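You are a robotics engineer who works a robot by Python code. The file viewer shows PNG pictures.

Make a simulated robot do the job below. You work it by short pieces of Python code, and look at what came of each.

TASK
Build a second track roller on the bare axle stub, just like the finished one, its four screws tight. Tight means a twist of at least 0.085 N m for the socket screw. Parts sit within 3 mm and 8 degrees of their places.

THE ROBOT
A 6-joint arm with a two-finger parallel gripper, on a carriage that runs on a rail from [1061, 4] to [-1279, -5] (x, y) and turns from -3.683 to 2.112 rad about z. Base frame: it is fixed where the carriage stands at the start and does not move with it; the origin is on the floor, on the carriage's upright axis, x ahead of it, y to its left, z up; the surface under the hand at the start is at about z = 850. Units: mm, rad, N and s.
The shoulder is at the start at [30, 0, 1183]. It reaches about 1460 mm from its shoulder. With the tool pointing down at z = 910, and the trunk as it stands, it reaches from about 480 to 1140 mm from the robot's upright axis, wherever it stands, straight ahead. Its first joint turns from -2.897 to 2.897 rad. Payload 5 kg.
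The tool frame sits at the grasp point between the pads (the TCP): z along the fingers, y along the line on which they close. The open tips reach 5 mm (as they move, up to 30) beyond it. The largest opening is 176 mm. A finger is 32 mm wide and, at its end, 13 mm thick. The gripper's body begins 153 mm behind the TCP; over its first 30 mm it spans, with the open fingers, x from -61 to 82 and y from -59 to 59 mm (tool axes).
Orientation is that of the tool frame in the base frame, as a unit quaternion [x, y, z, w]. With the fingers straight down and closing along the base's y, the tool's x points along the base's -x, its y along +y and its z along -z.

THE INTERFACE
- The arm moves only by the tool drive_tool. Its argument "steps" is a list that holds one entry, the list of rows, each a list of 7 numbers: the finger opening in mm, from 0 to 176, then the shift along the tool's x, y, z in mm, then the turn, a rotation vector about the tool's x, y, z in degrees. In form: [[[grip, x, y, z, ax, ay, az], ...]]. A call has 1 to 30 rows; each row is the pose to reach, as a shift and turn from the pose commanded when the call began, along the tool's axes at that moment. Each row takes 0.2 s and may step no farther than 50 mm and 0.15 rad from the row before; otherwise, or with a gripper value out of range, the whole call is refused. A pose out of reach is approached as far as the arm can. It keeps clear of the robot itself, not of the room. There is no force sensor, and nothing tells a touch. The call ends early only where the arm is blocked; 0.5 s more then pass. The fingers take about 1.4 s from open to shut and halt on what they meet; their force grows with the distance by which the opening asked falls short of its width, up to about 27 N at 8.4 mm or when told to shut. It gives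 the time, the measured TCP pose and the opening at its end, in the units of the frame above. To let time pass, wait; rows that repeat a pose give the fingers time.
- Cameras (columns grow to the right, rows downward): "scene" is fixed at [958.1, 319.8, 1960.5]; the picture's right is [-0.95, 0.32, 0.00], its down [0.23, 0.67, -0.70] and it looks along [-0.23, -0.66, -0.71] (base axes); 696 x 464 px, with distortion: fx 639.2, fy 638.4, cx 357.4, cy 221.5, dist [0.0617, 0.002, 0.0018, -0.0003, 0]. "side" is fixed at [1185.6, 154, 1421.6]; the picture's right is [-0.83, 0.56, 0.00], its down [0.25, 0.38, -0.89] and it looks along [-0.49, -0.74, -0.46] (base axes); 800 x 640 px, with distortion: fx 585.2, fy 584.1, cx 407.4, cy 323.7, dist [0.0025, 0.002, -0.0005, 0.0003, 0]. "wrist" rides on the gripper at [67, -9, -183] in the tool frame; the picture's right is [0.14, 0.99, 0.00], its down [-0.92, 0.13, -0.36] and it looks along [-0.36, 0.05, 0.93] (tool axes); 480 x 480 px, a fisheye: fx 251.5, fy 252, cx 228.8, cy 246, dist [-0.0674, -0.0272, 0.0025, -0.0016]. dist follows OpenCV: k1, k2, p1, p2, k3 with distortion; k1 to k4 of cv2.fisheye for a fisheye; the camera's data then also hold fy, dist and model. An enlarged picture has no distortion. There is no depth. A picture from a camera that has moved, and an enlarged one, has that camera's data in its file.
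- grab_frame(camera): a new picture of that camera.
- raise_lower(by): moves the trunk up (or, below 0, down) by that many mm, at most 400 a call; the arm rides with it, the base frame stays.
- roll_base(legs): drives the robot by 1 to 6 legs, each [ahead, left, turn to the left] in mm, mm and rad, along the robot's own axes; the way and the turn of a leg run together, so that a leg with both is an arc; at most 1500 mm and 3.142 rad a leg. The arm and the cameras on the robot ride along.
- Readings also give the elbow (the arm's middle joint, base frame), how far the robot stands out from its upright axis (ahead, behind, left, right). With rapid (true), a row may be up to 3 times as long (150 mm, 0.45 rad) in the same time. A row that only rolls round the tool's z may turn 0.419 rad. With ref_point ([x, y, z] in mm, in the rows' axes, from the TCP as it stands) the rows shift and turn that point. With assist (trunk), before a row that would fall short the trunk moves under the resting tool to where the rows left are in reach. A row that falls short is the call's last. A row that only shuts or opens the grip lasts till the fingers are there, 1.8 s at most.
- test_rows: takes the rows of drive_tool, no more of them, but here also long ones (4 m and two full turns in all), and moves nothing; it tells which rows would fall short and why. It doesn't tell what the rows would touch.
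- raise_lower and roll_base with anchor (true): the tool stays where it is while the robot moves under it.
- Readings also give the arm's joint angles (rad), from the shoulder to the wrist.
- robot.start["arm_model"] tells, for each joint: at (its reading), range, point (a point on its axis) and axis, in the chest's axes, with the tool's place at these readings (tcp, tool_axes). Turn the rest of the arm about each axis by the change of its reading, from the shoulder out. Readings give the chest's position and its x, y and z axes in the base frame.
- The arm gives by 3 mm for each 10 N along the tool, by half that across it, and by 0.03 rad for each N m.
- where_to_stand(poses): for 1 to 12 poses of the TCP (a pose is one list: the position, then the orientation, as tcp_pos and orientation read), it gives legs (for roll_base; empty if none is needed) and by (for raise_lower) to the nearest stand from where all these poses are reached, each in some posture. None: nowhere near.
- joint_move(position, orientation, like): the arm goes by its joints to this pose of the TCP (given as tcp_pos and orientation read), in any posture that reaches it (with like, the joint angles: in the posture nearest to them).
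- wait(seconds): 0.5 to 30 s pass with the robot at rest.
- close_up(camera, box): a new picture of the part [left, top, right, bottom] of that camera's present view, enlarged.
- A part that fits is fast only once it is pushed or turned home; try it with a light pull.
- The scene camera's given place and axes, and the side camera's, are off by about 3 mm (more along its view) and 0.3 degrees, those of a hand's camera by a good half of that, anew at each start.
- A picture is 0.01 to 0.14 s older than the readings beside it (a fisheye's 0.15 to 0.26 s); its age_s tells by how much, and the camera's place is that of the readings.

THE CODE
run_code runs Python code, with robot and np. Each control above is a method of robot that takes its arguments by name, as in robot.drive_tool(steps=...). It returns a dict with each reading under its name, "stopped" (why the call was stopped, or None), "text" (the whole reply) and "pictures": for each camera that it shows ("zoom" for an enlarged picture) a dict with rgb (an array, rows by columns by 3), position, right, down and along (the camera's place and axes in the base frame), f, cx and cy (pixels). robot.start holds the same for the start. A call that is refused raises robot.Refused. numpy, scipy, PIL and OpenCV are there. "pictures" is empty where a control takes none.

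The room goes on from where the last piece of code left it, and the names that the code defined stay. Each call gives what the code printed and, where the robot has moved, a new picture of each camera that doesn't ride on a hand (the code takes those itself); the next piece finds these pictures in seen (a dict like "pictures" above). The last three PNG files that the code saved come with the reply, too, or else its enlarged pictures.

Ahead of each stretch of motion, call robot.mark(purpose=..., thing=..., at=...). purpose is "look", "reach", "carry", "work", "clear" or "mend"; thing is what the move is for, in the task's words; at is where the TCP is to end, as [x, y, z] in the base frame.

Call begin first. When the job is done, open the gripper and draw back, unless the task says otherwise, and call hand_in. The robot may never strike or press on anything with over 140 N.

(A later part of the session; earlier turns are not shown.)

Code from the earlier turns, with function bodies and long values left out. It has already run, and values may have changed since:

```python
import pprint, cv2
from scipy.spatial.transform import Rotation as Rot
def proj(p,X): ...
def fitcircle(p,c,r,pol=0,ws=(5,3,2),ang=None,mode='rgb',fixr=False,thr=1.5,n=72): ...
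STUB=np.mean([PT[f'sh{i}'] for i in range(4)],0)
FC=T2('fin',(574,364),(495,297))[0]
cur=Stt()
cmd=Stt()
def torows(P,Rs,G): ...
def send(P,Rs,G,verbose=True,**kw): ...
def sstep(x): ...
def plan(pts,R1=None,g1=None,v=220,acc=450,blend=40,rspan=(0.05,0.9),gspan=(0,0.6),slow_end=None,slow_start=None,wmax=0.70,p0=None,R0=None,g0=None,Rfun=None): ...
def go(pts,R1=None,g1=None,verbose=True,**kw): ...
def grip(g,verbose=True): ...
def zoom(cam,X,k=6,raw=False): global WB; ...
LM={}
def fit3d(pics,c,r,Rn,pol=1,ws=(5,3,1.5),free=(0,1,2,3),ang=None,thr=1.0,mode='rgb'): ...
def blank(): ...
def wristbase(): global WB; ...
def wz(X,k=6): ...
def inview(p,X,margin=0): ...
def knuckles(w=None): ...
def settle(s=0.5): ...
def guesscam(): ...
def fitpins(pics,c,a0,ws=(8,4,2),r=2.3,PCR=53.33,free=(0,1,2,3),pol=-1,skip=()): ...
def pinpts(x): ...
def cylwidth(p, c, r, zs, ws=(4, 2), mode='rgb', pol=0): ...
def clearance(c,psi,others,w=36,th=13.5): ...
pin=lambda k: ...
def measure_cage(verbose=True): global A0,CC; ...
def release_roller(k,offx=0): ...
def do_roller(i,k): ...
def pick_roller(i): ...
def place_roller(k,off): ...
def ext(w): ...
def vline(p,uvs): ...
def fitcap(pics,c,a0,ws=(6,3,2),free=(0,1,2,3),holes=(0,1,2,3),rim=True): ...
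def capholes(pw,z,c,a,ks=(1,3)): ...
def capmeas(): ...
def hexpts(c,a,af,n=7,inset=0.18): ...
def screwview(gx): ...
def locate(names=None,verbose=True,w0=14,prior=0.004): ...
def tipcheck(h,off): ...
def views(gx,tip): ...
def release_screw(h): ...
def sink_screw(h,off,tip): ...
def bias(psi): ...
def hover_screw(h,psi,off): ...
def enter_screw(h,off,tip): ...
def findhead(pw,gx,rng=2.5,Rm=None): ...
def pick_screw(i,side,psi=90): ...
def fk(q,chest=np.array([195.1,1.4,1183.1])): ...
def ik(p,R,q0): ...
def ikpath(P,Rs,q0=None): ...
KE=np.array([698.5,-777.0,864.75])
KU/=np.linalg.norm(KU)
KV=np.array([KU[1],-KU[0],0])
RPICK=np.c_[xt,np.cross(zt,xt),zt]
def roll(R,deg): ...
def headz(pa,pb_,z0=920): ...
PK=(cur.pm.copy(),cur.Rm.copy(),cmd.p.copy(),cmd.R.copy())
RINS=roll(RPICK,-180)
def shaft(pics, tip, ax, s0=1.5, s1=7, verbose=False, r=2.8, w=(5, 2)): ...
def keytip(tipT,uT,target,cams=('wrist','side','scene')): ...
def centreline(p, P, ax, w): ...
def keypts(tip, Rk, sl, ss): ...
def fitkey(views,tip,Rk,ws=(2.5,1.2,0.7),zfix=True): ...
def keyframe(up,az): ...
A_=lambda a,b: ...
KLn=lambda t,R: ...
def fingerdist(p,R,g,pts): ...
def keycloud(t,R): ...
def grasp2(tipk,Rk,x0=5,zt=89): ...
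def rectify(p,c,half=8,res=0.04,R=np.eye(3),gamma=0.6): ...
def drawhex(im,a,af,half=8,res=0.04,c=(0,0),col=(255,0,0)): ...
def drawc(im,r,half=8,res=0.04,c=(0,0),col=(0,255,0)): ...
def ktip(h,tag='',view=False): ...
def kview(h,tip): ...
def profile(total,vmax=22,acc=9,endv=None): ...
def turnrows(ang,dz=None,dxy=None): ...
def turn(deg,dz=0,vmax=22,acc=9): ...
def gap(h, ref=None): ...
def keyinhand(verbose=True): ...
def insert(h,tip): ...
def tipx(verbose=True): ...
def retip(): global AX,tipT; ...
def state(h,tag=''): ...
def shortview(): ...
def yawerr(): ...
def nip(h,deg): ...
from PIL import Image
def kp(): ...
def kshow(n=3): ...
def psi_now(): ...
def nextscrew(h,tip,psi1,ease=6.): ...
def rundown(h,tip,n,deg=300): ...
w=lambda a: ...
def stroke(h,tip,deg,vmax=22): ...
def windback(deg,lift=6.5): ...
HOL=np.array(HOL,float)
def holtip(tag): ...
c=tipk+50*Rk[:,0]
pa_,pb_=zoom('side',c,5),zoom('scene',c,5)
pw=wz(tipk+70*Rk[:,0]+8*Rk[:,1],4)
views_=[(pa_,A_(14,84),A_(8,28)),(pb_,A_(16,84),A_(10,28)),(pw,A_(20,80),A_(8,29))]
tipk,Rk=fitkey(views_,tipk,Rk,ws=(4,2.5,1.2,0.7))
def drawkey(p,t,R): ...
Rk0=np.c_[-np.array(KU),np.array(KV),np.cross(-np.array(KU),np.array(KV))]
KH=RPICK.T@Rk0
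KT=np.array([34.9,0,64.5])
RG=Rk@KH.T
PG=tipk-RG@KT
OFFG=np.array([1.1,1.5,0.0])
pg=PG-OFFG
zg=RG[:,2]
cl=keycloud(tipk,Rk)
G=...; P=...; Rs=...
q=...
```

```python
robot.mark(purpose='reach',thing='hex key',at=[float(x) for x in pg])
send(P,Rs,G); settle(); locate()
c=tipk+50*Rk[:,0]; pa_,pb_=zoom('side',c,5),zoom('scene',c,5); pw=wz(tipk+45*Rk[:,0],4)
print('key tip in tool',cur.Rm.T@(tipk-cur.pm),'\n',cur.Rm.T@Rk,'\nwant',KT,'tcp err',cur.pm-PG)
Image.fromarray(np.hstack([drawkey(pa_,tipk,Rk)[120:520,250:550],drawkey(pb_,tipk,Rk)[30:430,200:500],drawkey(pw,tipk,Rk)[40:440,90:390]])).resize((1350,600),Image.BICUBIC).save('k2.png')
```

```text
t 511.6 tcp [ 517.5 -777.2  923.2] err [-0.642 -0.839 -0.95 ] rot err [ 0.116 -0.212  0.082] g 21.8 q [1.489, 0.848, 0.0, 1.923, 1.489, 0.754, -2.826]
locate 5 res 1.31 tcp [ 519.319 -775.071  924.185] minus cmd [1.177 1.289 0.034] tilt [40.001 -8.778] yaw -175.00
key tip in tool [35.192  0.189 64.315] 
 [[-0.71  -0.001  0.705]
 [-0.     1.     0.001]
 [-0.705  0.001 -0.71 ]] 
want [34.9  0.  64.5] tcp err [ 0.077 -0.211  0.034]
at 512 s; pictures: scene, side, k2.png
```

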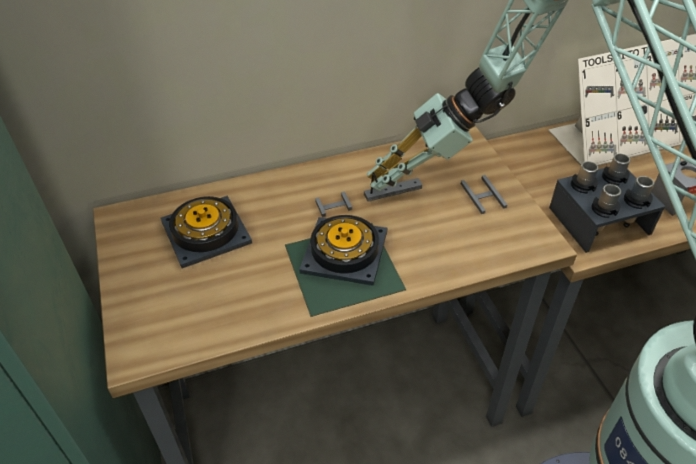

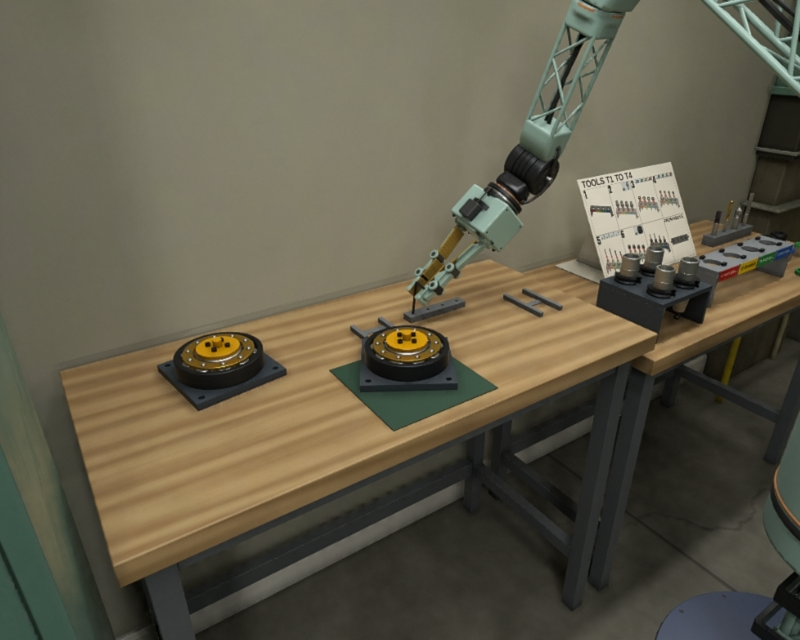

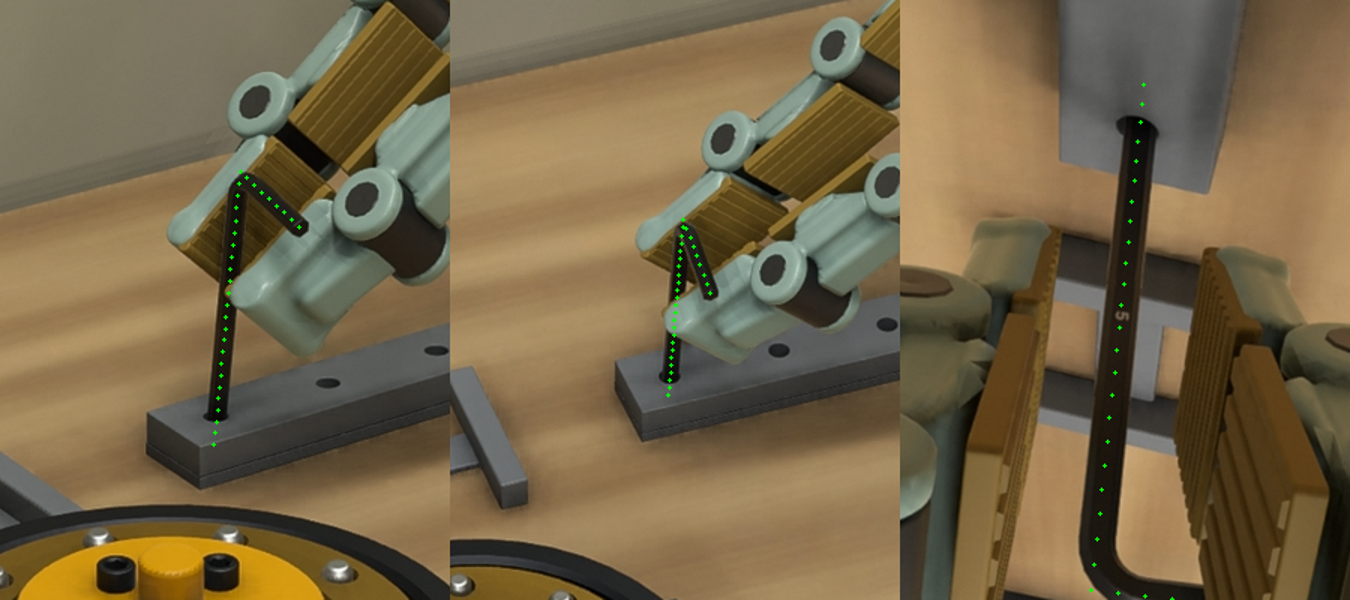

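```python
grip(0); settle(); locate()
pa_,pb_=zoom('side',c,5),zoom('scene',c,5); pw=wz(tipk+55*Rk[:,0],4)
t2,R2=fitkey([(pa_,np.r_[A_(14,36),A_(66,84)],A_(8,28)),(pb_,np.r_[A_(14,22),A_(66,84)],A_(10,28)),(pw,A_(16,80),A_(0,0))],tipk,Rk,ws=(2.5,1.2,0.7))
KT2=cur.Rm.T@(t2-cur.pm); KH2=cur.Rm.T@R2; print(KT2,'\n',KH2)
Image.fromarray(np.hstack([drawkey(pa_,t2,R2)[120:520,250:550],drawkey(pb_,t2,R2)[30:430,200:500],drawkey(pw,t2,R2)[40:440,90:390]])).resize((1350,600),Image.BICUBIC).save('k2.png')
```

```text
t 512.9 tcp [ 517.5 -777.   923.3] err [-0.642 -0.639 -0.85 ] rot err [ 0.116 -0.212  0.082] g 6.0 q [1.489, 0.848, 0.0, 1.923, 1.489, 0.754, -2.827]
locate 5 res 1.29 tcp [ 519.36  -775.031  924.177] minus cmd [1.218 1.33  0.026] tilt [39.982 -8.776] yaw -175.01
key fit: n [(39, 14), (12, 8), (21, 0)] med 0.023 tip [ 539.123 -786.79   854.274] up [0.767 8.269] short az 86.9
[35.417  0.332 64.504] 
 [[-0.709  0.001  0.705]
 [-0.008  1.    -0.009]
 [-0.705 -0.012 -0.709]]
at 513 s; pictures: scene, side, k2.png
```

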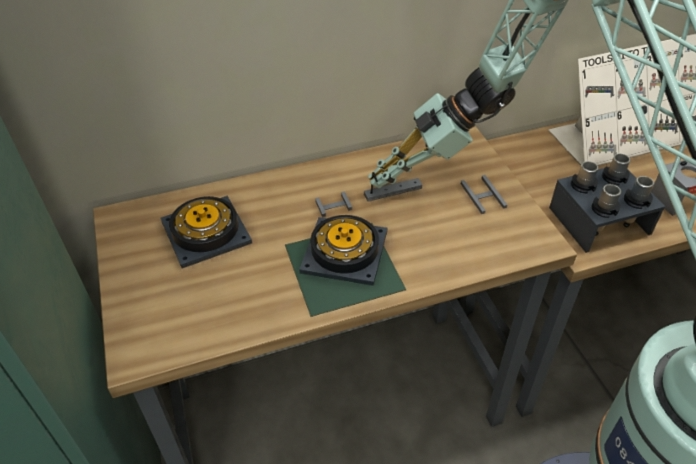

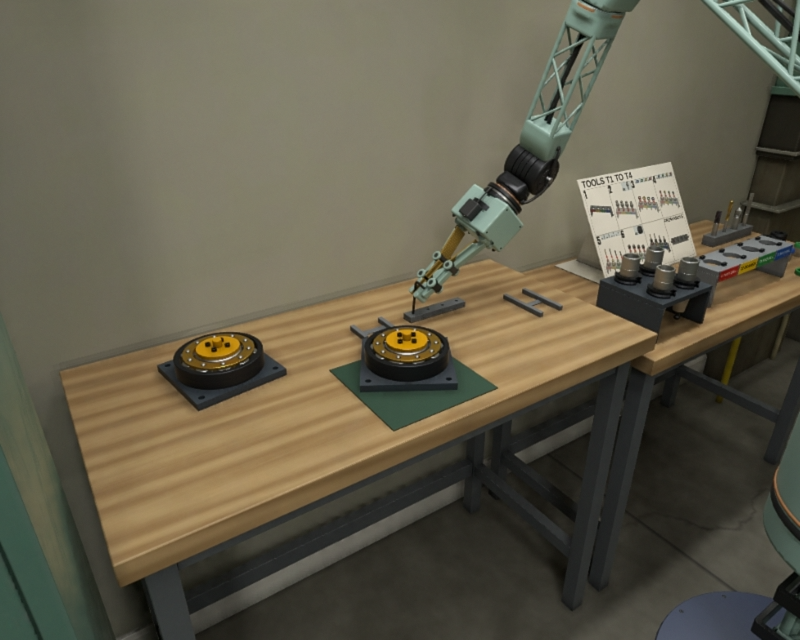

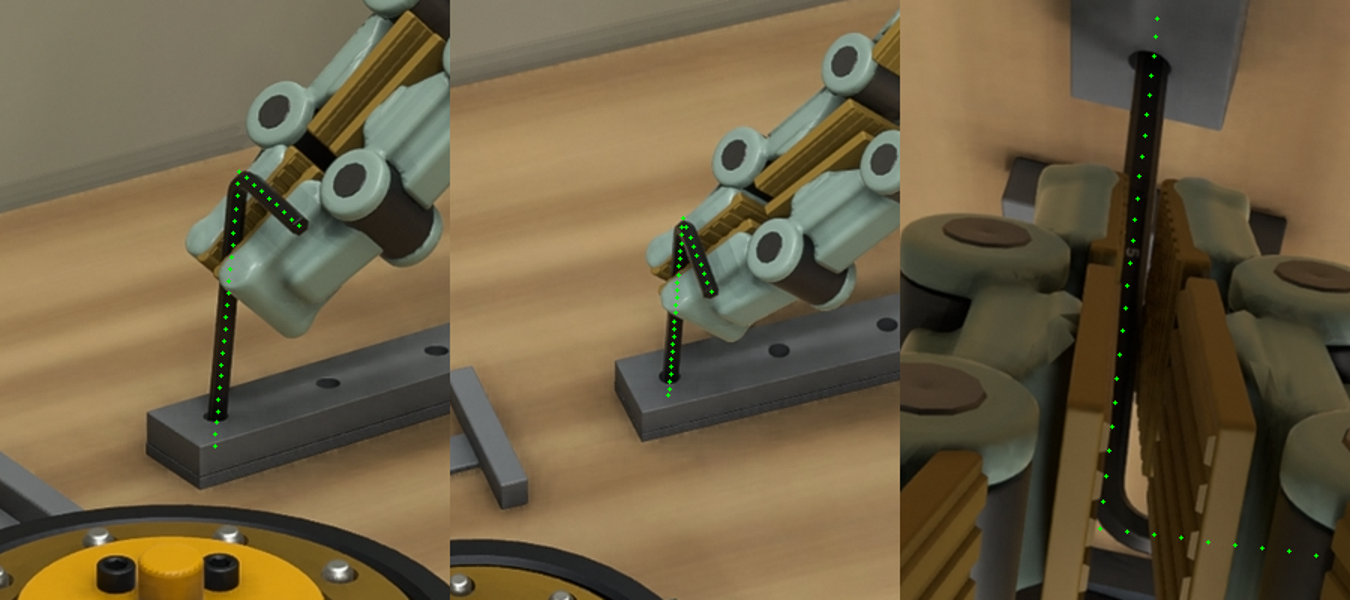

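```python
OFFP=np.array([-0.9,1.5,-1.0]); R0=cmd.R.copy()
pl=np.array(KE)-RPICK@KT2; ph=pl-OFFP+[0,0,4.5]
rv=Rot.from_matrix(RINS@R0.T).as_rotvec()
Rf=lambda f:roll(Rot.from_rotvec(rv*min(1,1.6*f)).as_matrix()@R0,180*f)
print(np.abs(Rf(1)-RPICK).max(),pl,PK[0])
u=np.array([0.007,0.075,1.0])
P,Rs,G=plan([cmd.p+32*u,ph+[-8,0,48],ph],R1=RPICK,g1=0,Rfun=Rf,rspan=(0.10,0.84),blend=[16,30],slow_start=(12,35),slow_end=(8,30),v=150,wmax=0.72)
q=np.array(cur.q); kc=np.vstack(keypts(KT2,KH2,A_(0,94),A_(0,34)))
for p,R in zip(P,Rs):
    q=ik(p,R,q); K=p+kc@R.T
    print(p.round(1),'key zmin %.1f'%K[:,2].min(),'ymin %.0f'%K[:,1].min(),'r to stub %.0f'%np.linalg.norm(K[:,:2]-STUB[:2],axis=1).min(),q.round(2))
print(len(P),max(Rot.from_matrix(b@a.T).magnitude() for a,b in zip(Rs[:-1],Rs[1:])))
```

```text
6.661338147750939e-16 [ 628.005 -772.238  885.318] [ 628.492 -771.699  886.413]
[ 518.2 -775.9  929.7] key zmin 859.8 ymin -788 r to stub 167 [ 1.49  0.84  0.    1.93  1.48  0.75 -2.82]
[ 518.2 -775.4  936.7] key zmin 866.7 ymin -787 r to stub 167 [ 1.49  0.83  0.    1.93  1.47  0.75 -2.8 ]
[ 519.2 -774.6  946.8] key zmin 876.5 ymin -783 r to stub 166 [ 1.49  0.81  0.    1.93  1.45  0.76 -2.69]
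[ 523.9 -774.1  952.6] key zmin 882.1 ymin -779 r to stub 164 [ 1.48  0.81  0.    1.92  1.43  0.76 -2.52]
[ 530.2 -774.   953.9] key zmin 883.7 ymin -783 r to stub 162 [ 1.47  0.81  0.    1.91  1.42  0.76 -2.36]
[ 535.9 -773.9  953.2] key zmin 884.0 ymin -787 r to stub 162 [ 1.46  0.81  0.    1.91  1.41  0.76 -2.2 ]
[ 541.1 -773.9  952.3] key zmin 884.6 ymin -791 r to stub 164 [ 1.46  0.81  0.    1.9   1.4   0.76 -2.05]
[ 546.  -773.9  951.5] key zmin 885.7 ymin -794 r to stub 157 [ 1.45  0.82  0.    1.89  1.4   0.76 -1.89]
[ 550.8 -773.9  950.7] key zmin 887.4 ymin -797 r to stub 150 [ 1.45  0.82  0.    1.88  1.39  0.77 -1.74]
[ 555.3 -773.9  949.9] key zmin 889.5 ymin -800 r to stub 143 [ 1.44  0.82  0.    1.88  1.38  0.77 -1.58]
[ 559.8 -773.9  949.2] key zmin 891.9 ymin -802 r to stub 137 [ 1.44  0.83  0.    1.87  1.37  0.77 -1.42]
[ 564.1 -773.9  948.4] key zmin 894.6 ymin -803 r to stub 131 [ 1.43  0.83  0.    1.86  1.36  0.78 -1.27]
[ 568.4 -773.9  947.7] key zmin 897.5 ymin -804 r to stub 127 [ 1.43  0.83  0.    1.85  1.35  0.78 -1.11]
[ 572.7 -773.8  947. ] key zmin 900.5 ymin -804 r to stub 123 [ 1.42  0.84  0.    1.84  1.34  0.78 -0.96]
[ 577.  -773.8  946.2] key zmin 903.5 ymin -808 r to stub 121 [ 1.42  0.84  0.    1.84  1.33  0.79 -0.8 ]
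[ 581.3 -773.8  945.5] key zmin 906.5 ymin -812 r to stub 120 [ 1.41  0.84  0.    1.83  1.32  0.79 -0.65]
[ 585.7 -773.8  944.8] key zmin 909.3 ymin -815 r to stub 120 [ 1.41  0.85  0.    1.82  1.32  0.79 -0.49]
[ 590.4 -773.8  944. ] key zmin 911.6 ymin -817 r to stub 121 [ 1.4   0.85  0.    1.82  1.32  0.79 -0.35]
[ 595.2 -773.8  943. ] key zmin 913.6 ymin -818 r to stub 124 [ 1.39  0.85  0.    1.82  1.32  0.79 -0.21]
[ 600.1 -773.8  941.6] key zmin 914.7 ymin -818 r to stub 128 [ 1.39  0.85  0.    1.82  1.33  0.78 -0.06]
[ 605.  -773.8  939.6] key zmin 914.9 ymin -817 r to stub 132 [1.38 0.86 0.   1.81 1.34 0.78 0.08]
[ 609.9 -773.8  936.7] key zmin 913.7 ymin -815 r to stub 137 [1.38 0.86 0.   1.81 1.34 0.78 0.22]
[ 614.7 -773.8  932.7] key zmin 911.0 ymin -813 r to stub 143 [1.37 0.87 0.   1.81 1.35 0.77 0.36]
[ 619.2 -773.7  927.1] key zmin 906.3 ymin -810 r to stub 147 [1.36 0.88 0.   1.81 1.36 0.77 0.5 ]
[ 623.2 -773.7  919.1] key zmin 898.3 ymin -806 r to stub 149 [1.36 0.89 0.   1.8  1.37 0.77 0.63]
[ 626.7 -773.7  903.8] key zmin 883.0 ymin -805 r to stub 149 [1.36 0.91 0.   1.8  1.39 0.76 0.63]
[ 628.1 -773.7  895.7] key zmin 874.9 ymin -805 r to stub 149 [1.35 0.92 0.   1.8  1.41 0.76 0.61]
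[ 628.9 -773.7  890.8] key zmin 870.0 ymin -805 r to stub 149 [1.35 0.93 0.   1.8  1.41 0.76 0.6 ]
28 0.14284631254499847
at 513 s; pictures: none, as the robot has not moved
```

```python
robot.mark(purpose='carry',thing='hex key',at=[float(x) for x in pl-OFFP])
send(P,Rs,G); settle(); locate()
t3=cur.pm+cur.Rm@KT2; R3=cur.Rm@KH2; c=t3+46*R3[:,0]
pa_,pb_=zoom('side',c,5),zoom('scene',c,5); pw=wz(t3+35*R3[:,0],4)
print('predicted tip',t3,'elbow',t3+92*R3[:,0],'end',t3+92*R3[:,0]+32*R3[:,1])
t4,R4=fitkey([(pa_,A_(2,36),A_(0,0)),(pb_,A_(2,36),A_(0,0)),(pw,A_(2,45),A_(0,0))],t3,R3,ws=(2.5,1.2,0.7),zfix=False)
print('fit tip',t4,'elbow',t4+92*R4[:,0])
Image.fromarray(np.hstack([drawkey(pa_,t3,R3)[120:520,200:600],drawkey(pb_,t3,R3)[30:430,150:550],drawkey(pw,t3,R3)[40:440,90:390]])).resize((1650,600),Image.BICUBIC).save('k2.png')
```

```text
t 519.5 tcp [ 628.1 -773.4  890.8] err [-0.805  0.338 -0.018] rot err [-0.256 -0.064  0.015] g 6.0 q [1.353, 0.925, 0.0, 1.801, 1.419, 0.757, 0.595]
locate 9 res 0.47 tcp [ 628.226 -771.328  890.209] minus cmd [-0.679  2.41  -0.609] tilt [40.202 -2.694] yaw -2.99
predicted tip [ 698.613 -776.008  869.256] elbow [ 606.822 -769.804  869.497] end [ 604.666 -801.727  870.031]
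key fit: n [(33, 0), (34, 0), (39, 0)] med 0.036 tip [ 698.514 -775.847  869.744] up [-57.176   3.663] short az -93.7
fit tip [ 698.514 -775.847  869.744] elbow [ 606.707 -769.965  868.844]
at 520 s; pictures: scene, side, k2.png
```

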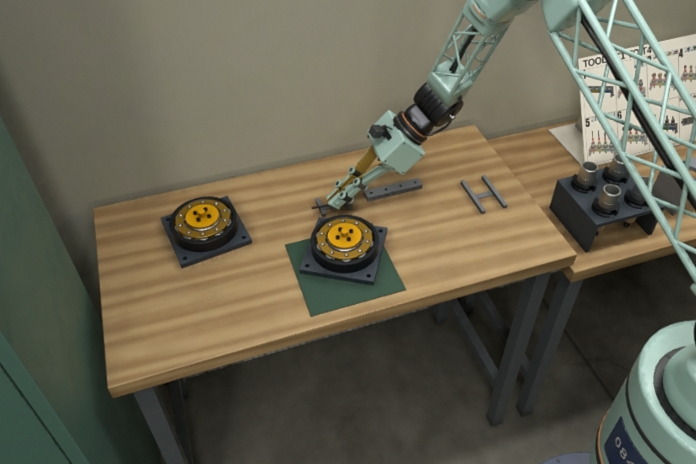

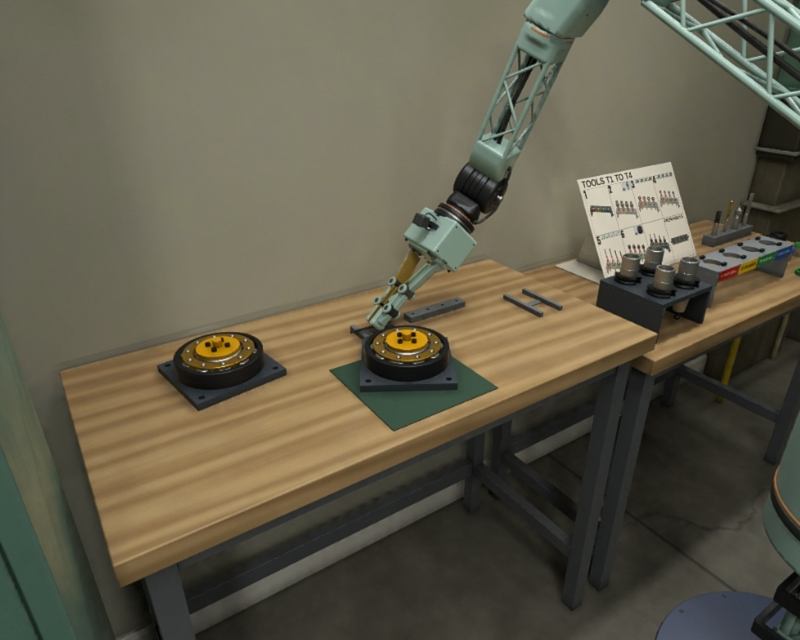

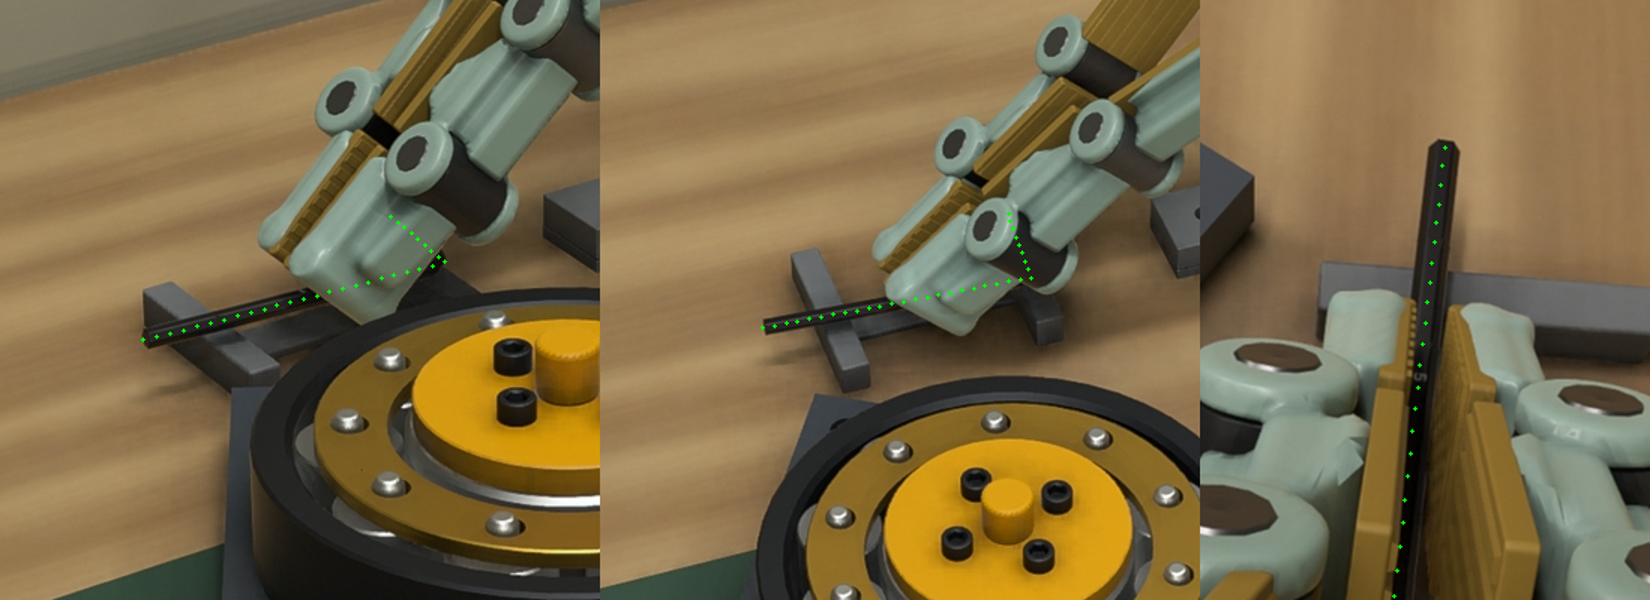

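```python
d=np.array([0,-1.1,-4.2])
send([cmd.p+d*f_ for f_ in (0.4,0.8,1.0)],[cmd.R]*3,[0]*3); 
robot.mark(purpose='clear',thing='hex key',at=[float(x) for x in cmd.p])
grip(18); settle(); locate()
Rk0=np.c_[-np.array(KU),np.array(KV),np.cross(-np.array(KU),np.array(KV))]
pa_,pb_=zoom('side',c,5),zoom('scene',c,5); pw=wz(np.array(KE)+55*Rk0[:,0],4)
Image.fromarray(np.hstack([drawkey(pa_,KE,Rk0)[120:520,200:600],drawkey(pb_,KE,Rk0)[30:430,150:550],drawkey(pw,KE,Rk0)[40:440,90:390]])).resize((1650,600),Image.BICUBIC).save('k2.png')
```

```text
t 520.9 tcp [ 628.8 -775.1  885.6] err [-0.105 -0.262 -1.018] rot err [-0.252  0.086  0.017] g 6.0 q [1.353, 0.932, 0.0, 1.796, 1.422, 0.756, 0.59]
t 521.6 tcp [ 628.6 -775.   885.9] err [-0.305 -0.162 -0.718] rot err [-0.315  0.044 -0.136] g 18.1 q [1.353, 0.93, 0.0, 1.798, 1.422, 0.756, 0.59]
locate 8 res 0.80 tcp [ 629.296 -772.562  885.883] minus cmd [ 0.391  2.276 -0.735] tilt [40.253 -2.675] yaw -3.02
at 522 s; pictures: scene, side, k2.png
```

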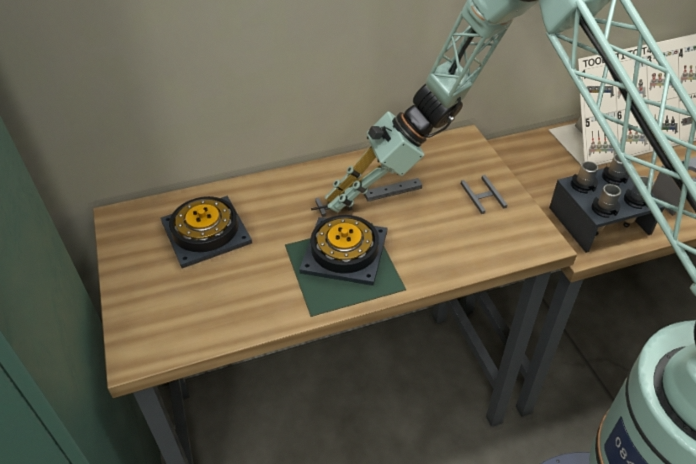

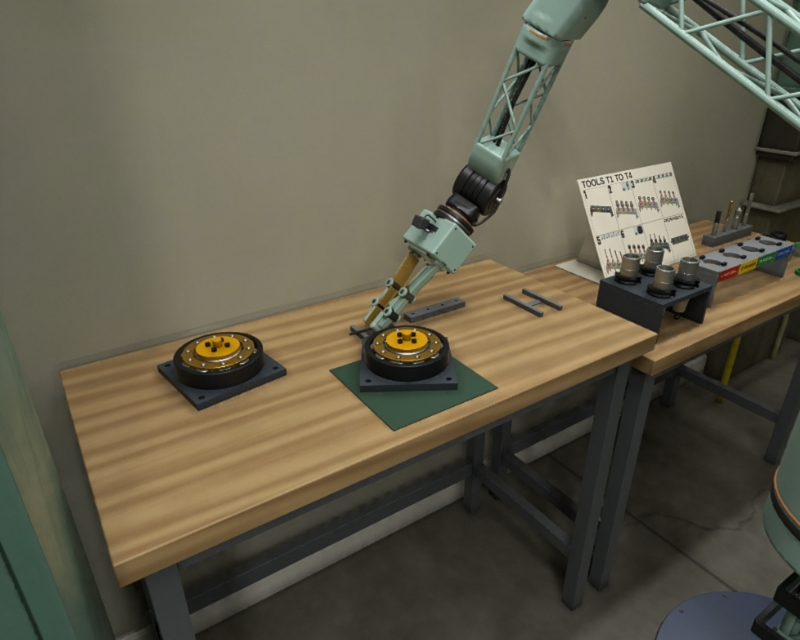

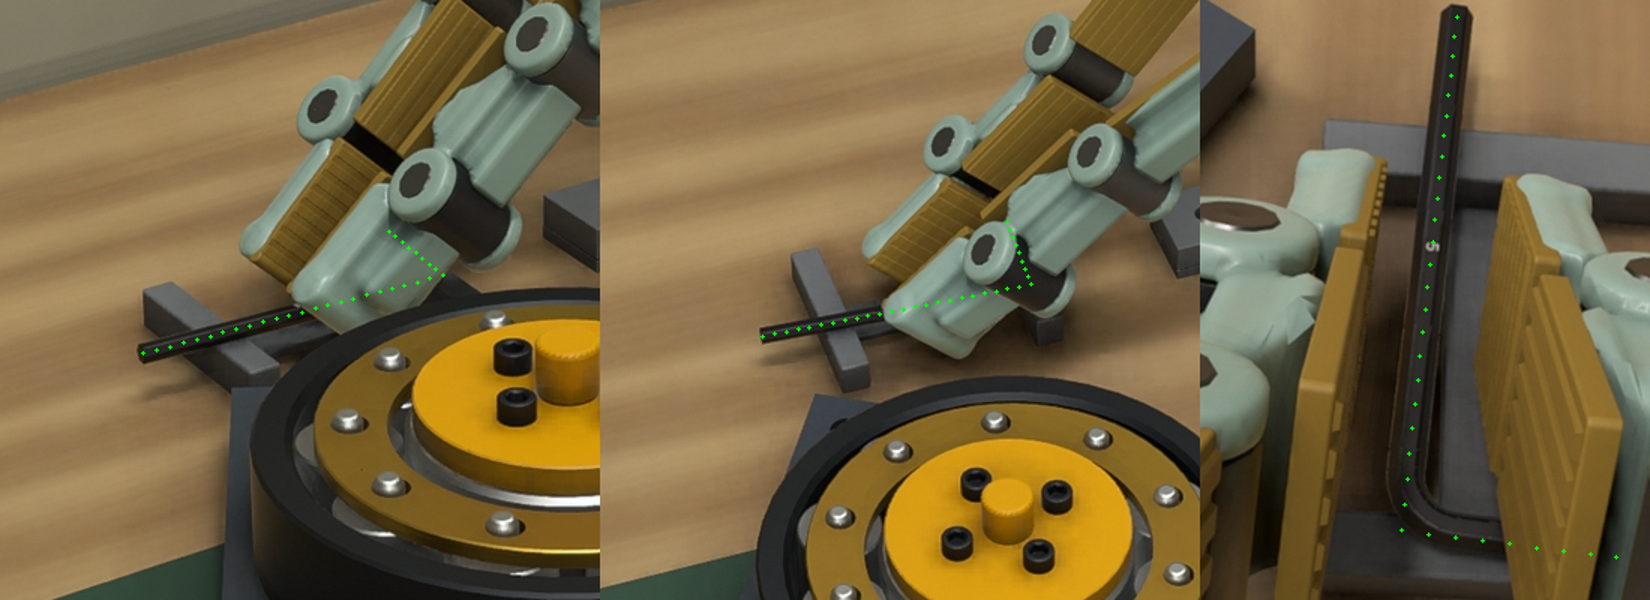

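```python
pe=cmd.p+[-75,15,150]
robot.mark(purpose='clear',thing='hex key',at=[float(x) for x in pe])
go([cmd.p+[-10,0,42],pe],g1=70,gspan=(0.3,0.6),blend=25,slow_start=(10,60)); settle()
print([gap(h).round(2) for h in range(4)])
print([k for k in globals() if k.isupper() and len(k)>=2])
A=zoom('scene',STUB+[0,0,-5],6); B=zoom('side',STUB+[0,0,-5],6)
Kp=zoom('scene',c,5)
Image.fromarray(A['rgb']).save('a.png'); Image.fromarray(B['rgb']).save('b.png'); Image.fromarray(drawkey(Kp,KE,Rk0)).save('c.png')
```

```text
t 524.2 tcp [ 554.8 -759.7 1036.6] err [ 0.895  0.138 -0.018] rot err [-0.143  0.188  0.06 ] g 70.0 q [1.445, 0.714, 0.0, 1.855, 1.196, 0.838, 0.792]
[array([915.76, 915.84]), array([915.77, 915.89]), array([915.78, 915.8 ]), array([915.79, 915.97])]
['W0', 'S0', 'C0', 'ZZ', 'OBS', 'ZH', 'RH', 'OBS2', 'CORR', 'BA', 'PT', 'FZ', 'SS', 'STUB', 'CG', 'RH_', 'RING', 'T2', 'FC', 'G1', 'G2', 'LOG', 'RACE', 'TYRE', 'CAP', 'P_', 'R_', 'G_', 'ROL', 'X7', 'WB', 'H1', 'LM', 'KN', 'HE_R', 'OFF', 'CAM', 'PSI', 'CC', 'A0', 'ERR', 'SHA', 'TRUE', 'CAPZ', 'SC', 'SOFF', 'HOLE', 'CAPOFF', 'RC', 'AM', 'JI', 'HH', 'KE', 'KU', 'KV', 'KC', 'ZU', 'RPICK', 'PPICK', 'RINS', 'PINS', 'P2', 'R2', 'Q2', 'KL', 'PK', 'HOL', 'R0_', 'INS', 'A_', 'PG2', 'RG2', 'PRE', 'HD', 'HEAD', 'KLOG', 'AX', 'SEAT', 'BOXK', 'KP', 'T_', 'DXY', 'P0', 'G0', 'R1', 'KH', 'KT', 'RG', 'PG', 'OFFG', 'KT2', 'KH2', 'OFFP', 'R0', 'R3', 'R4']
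at 525 s; pictures: scene, side, a.png, b.png, c.png
```

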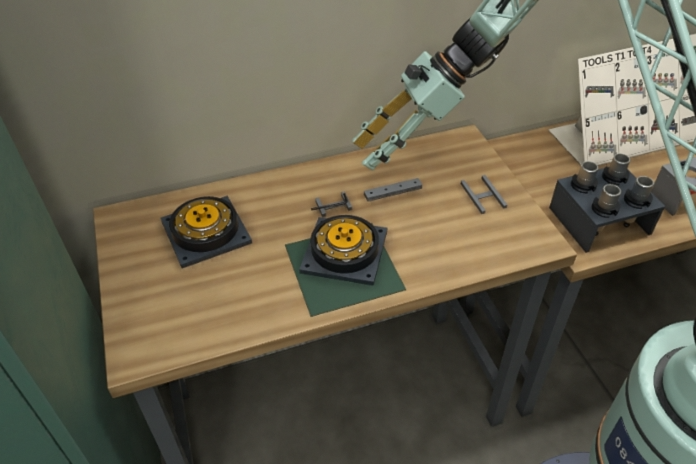

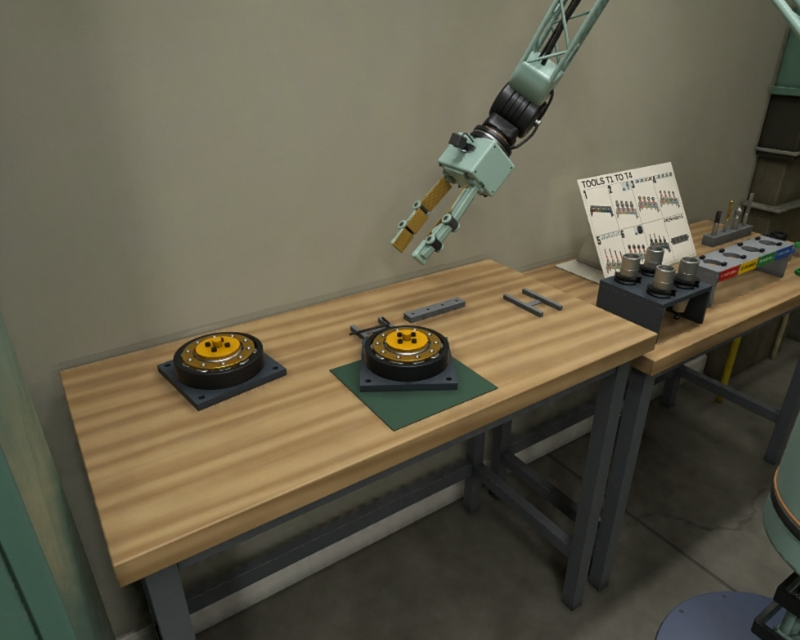

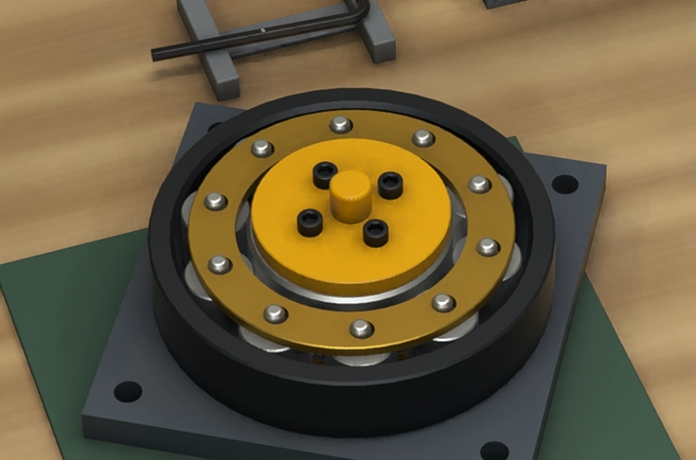

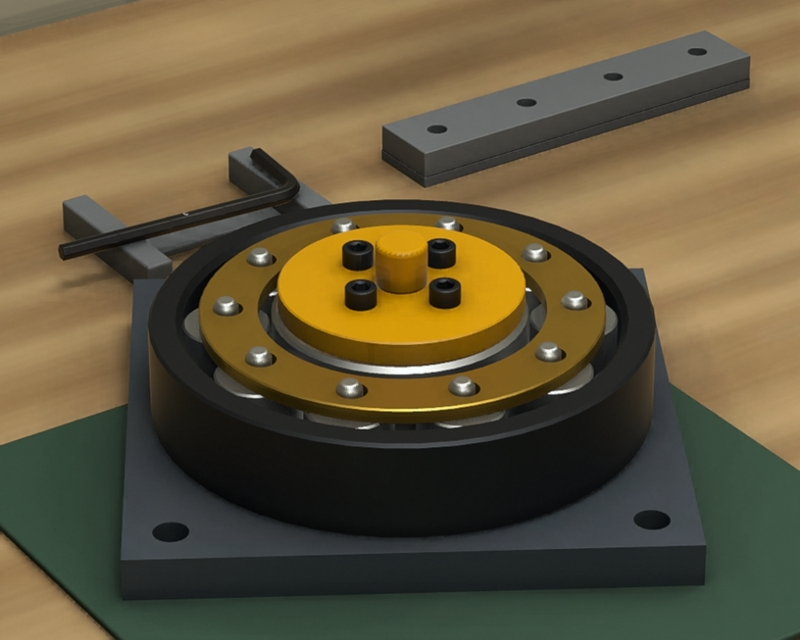

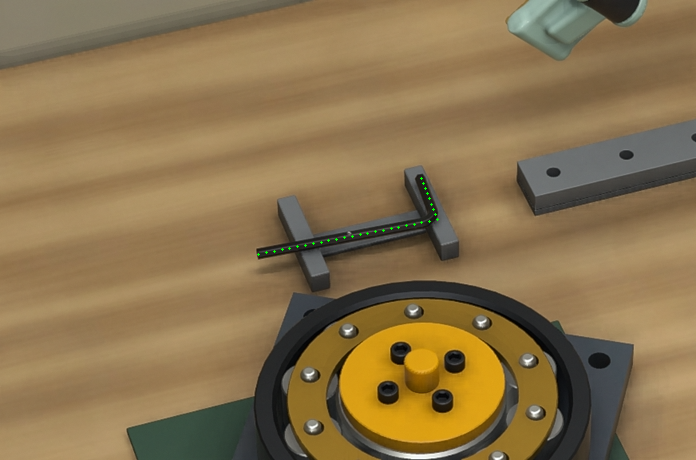

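```python
print(FC)
F3=np.array([FC[0],FC[1],897.]) if np.ndim(FC)==1 else None
Af,Bf=zoom('scene',F3,6),zoom('side',F3,6)
Image.fromarray(np.vstack([np.hstack([Bf['rgb'][100:560,50:746],B['rgb'][140:600,50:746]]),np.hstack([Af['rgb'][:460],A['rgb'][:460]])])).save('a.png')
now=robot.grab_frame(camera='scene')['pictures']['scene']['rgb']
Image.fromarray(np.hstack([robot.start['pictures']['scene']['rgb'],now])).save('b.png')
for n in ('ph0','ph1','ph2','ph3'):
    X=LM[n][0]; p=zoom('scene',X); f_=fitcircle(p,X,5.33,1,ws=(6,3,2)); print(n,None if not f_ else ((f_['c']-X).round(2),round(f_['r'],2),round(f_['rms'],2)))
```

```text
[ 954.115 -798.935  919.887]
ph0 (array([-0.48,  0.39,  0.  ]), np.float64(5.92), 0.08)
ph1 (array([-0.04, -0.03,  0.  ]), np.float64(5.33), 0.05)
ph2 (array([-0.08, -0.2 ,  0.  ]), np.float64(5.34), 0.05)
ph3 (array([-0.09, -0.26,  0.  ]), np.float64(5.35), 0.05)
at 525 s; pictures: a.png, b.png
```

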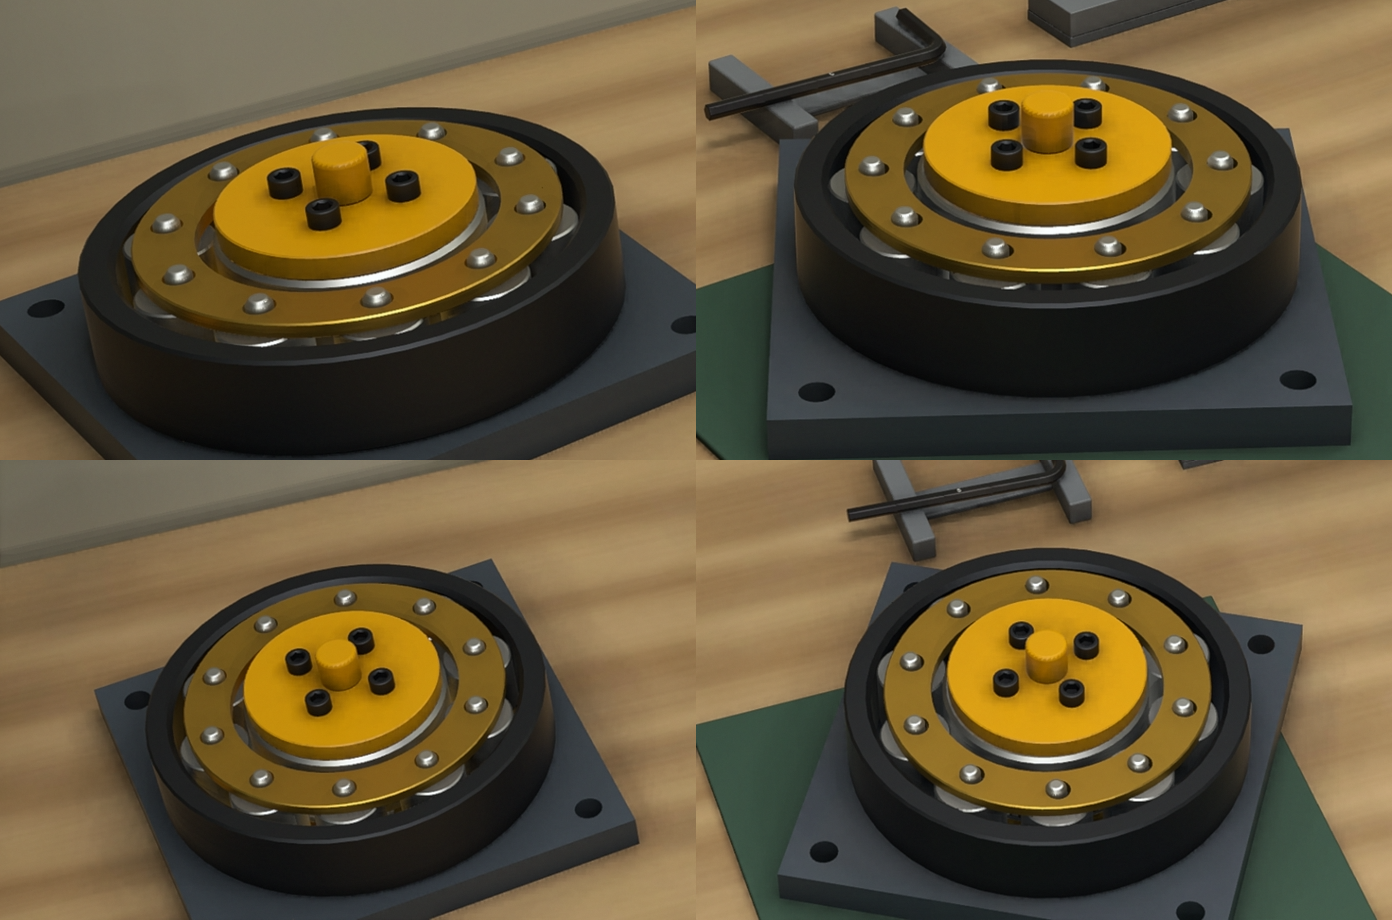

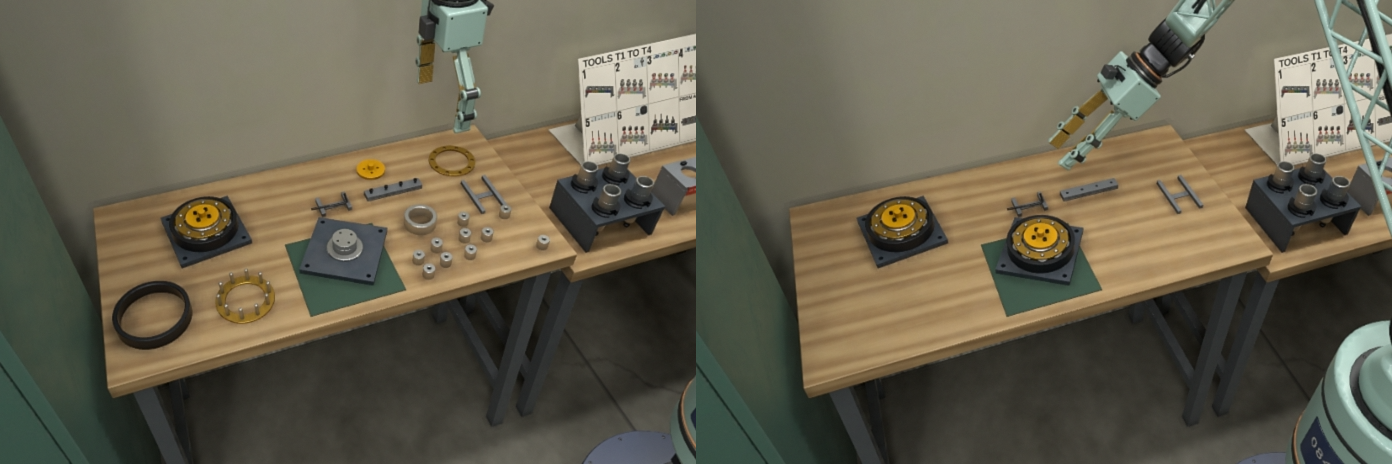

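Request:
hand_in()

```text
Handed in.
```

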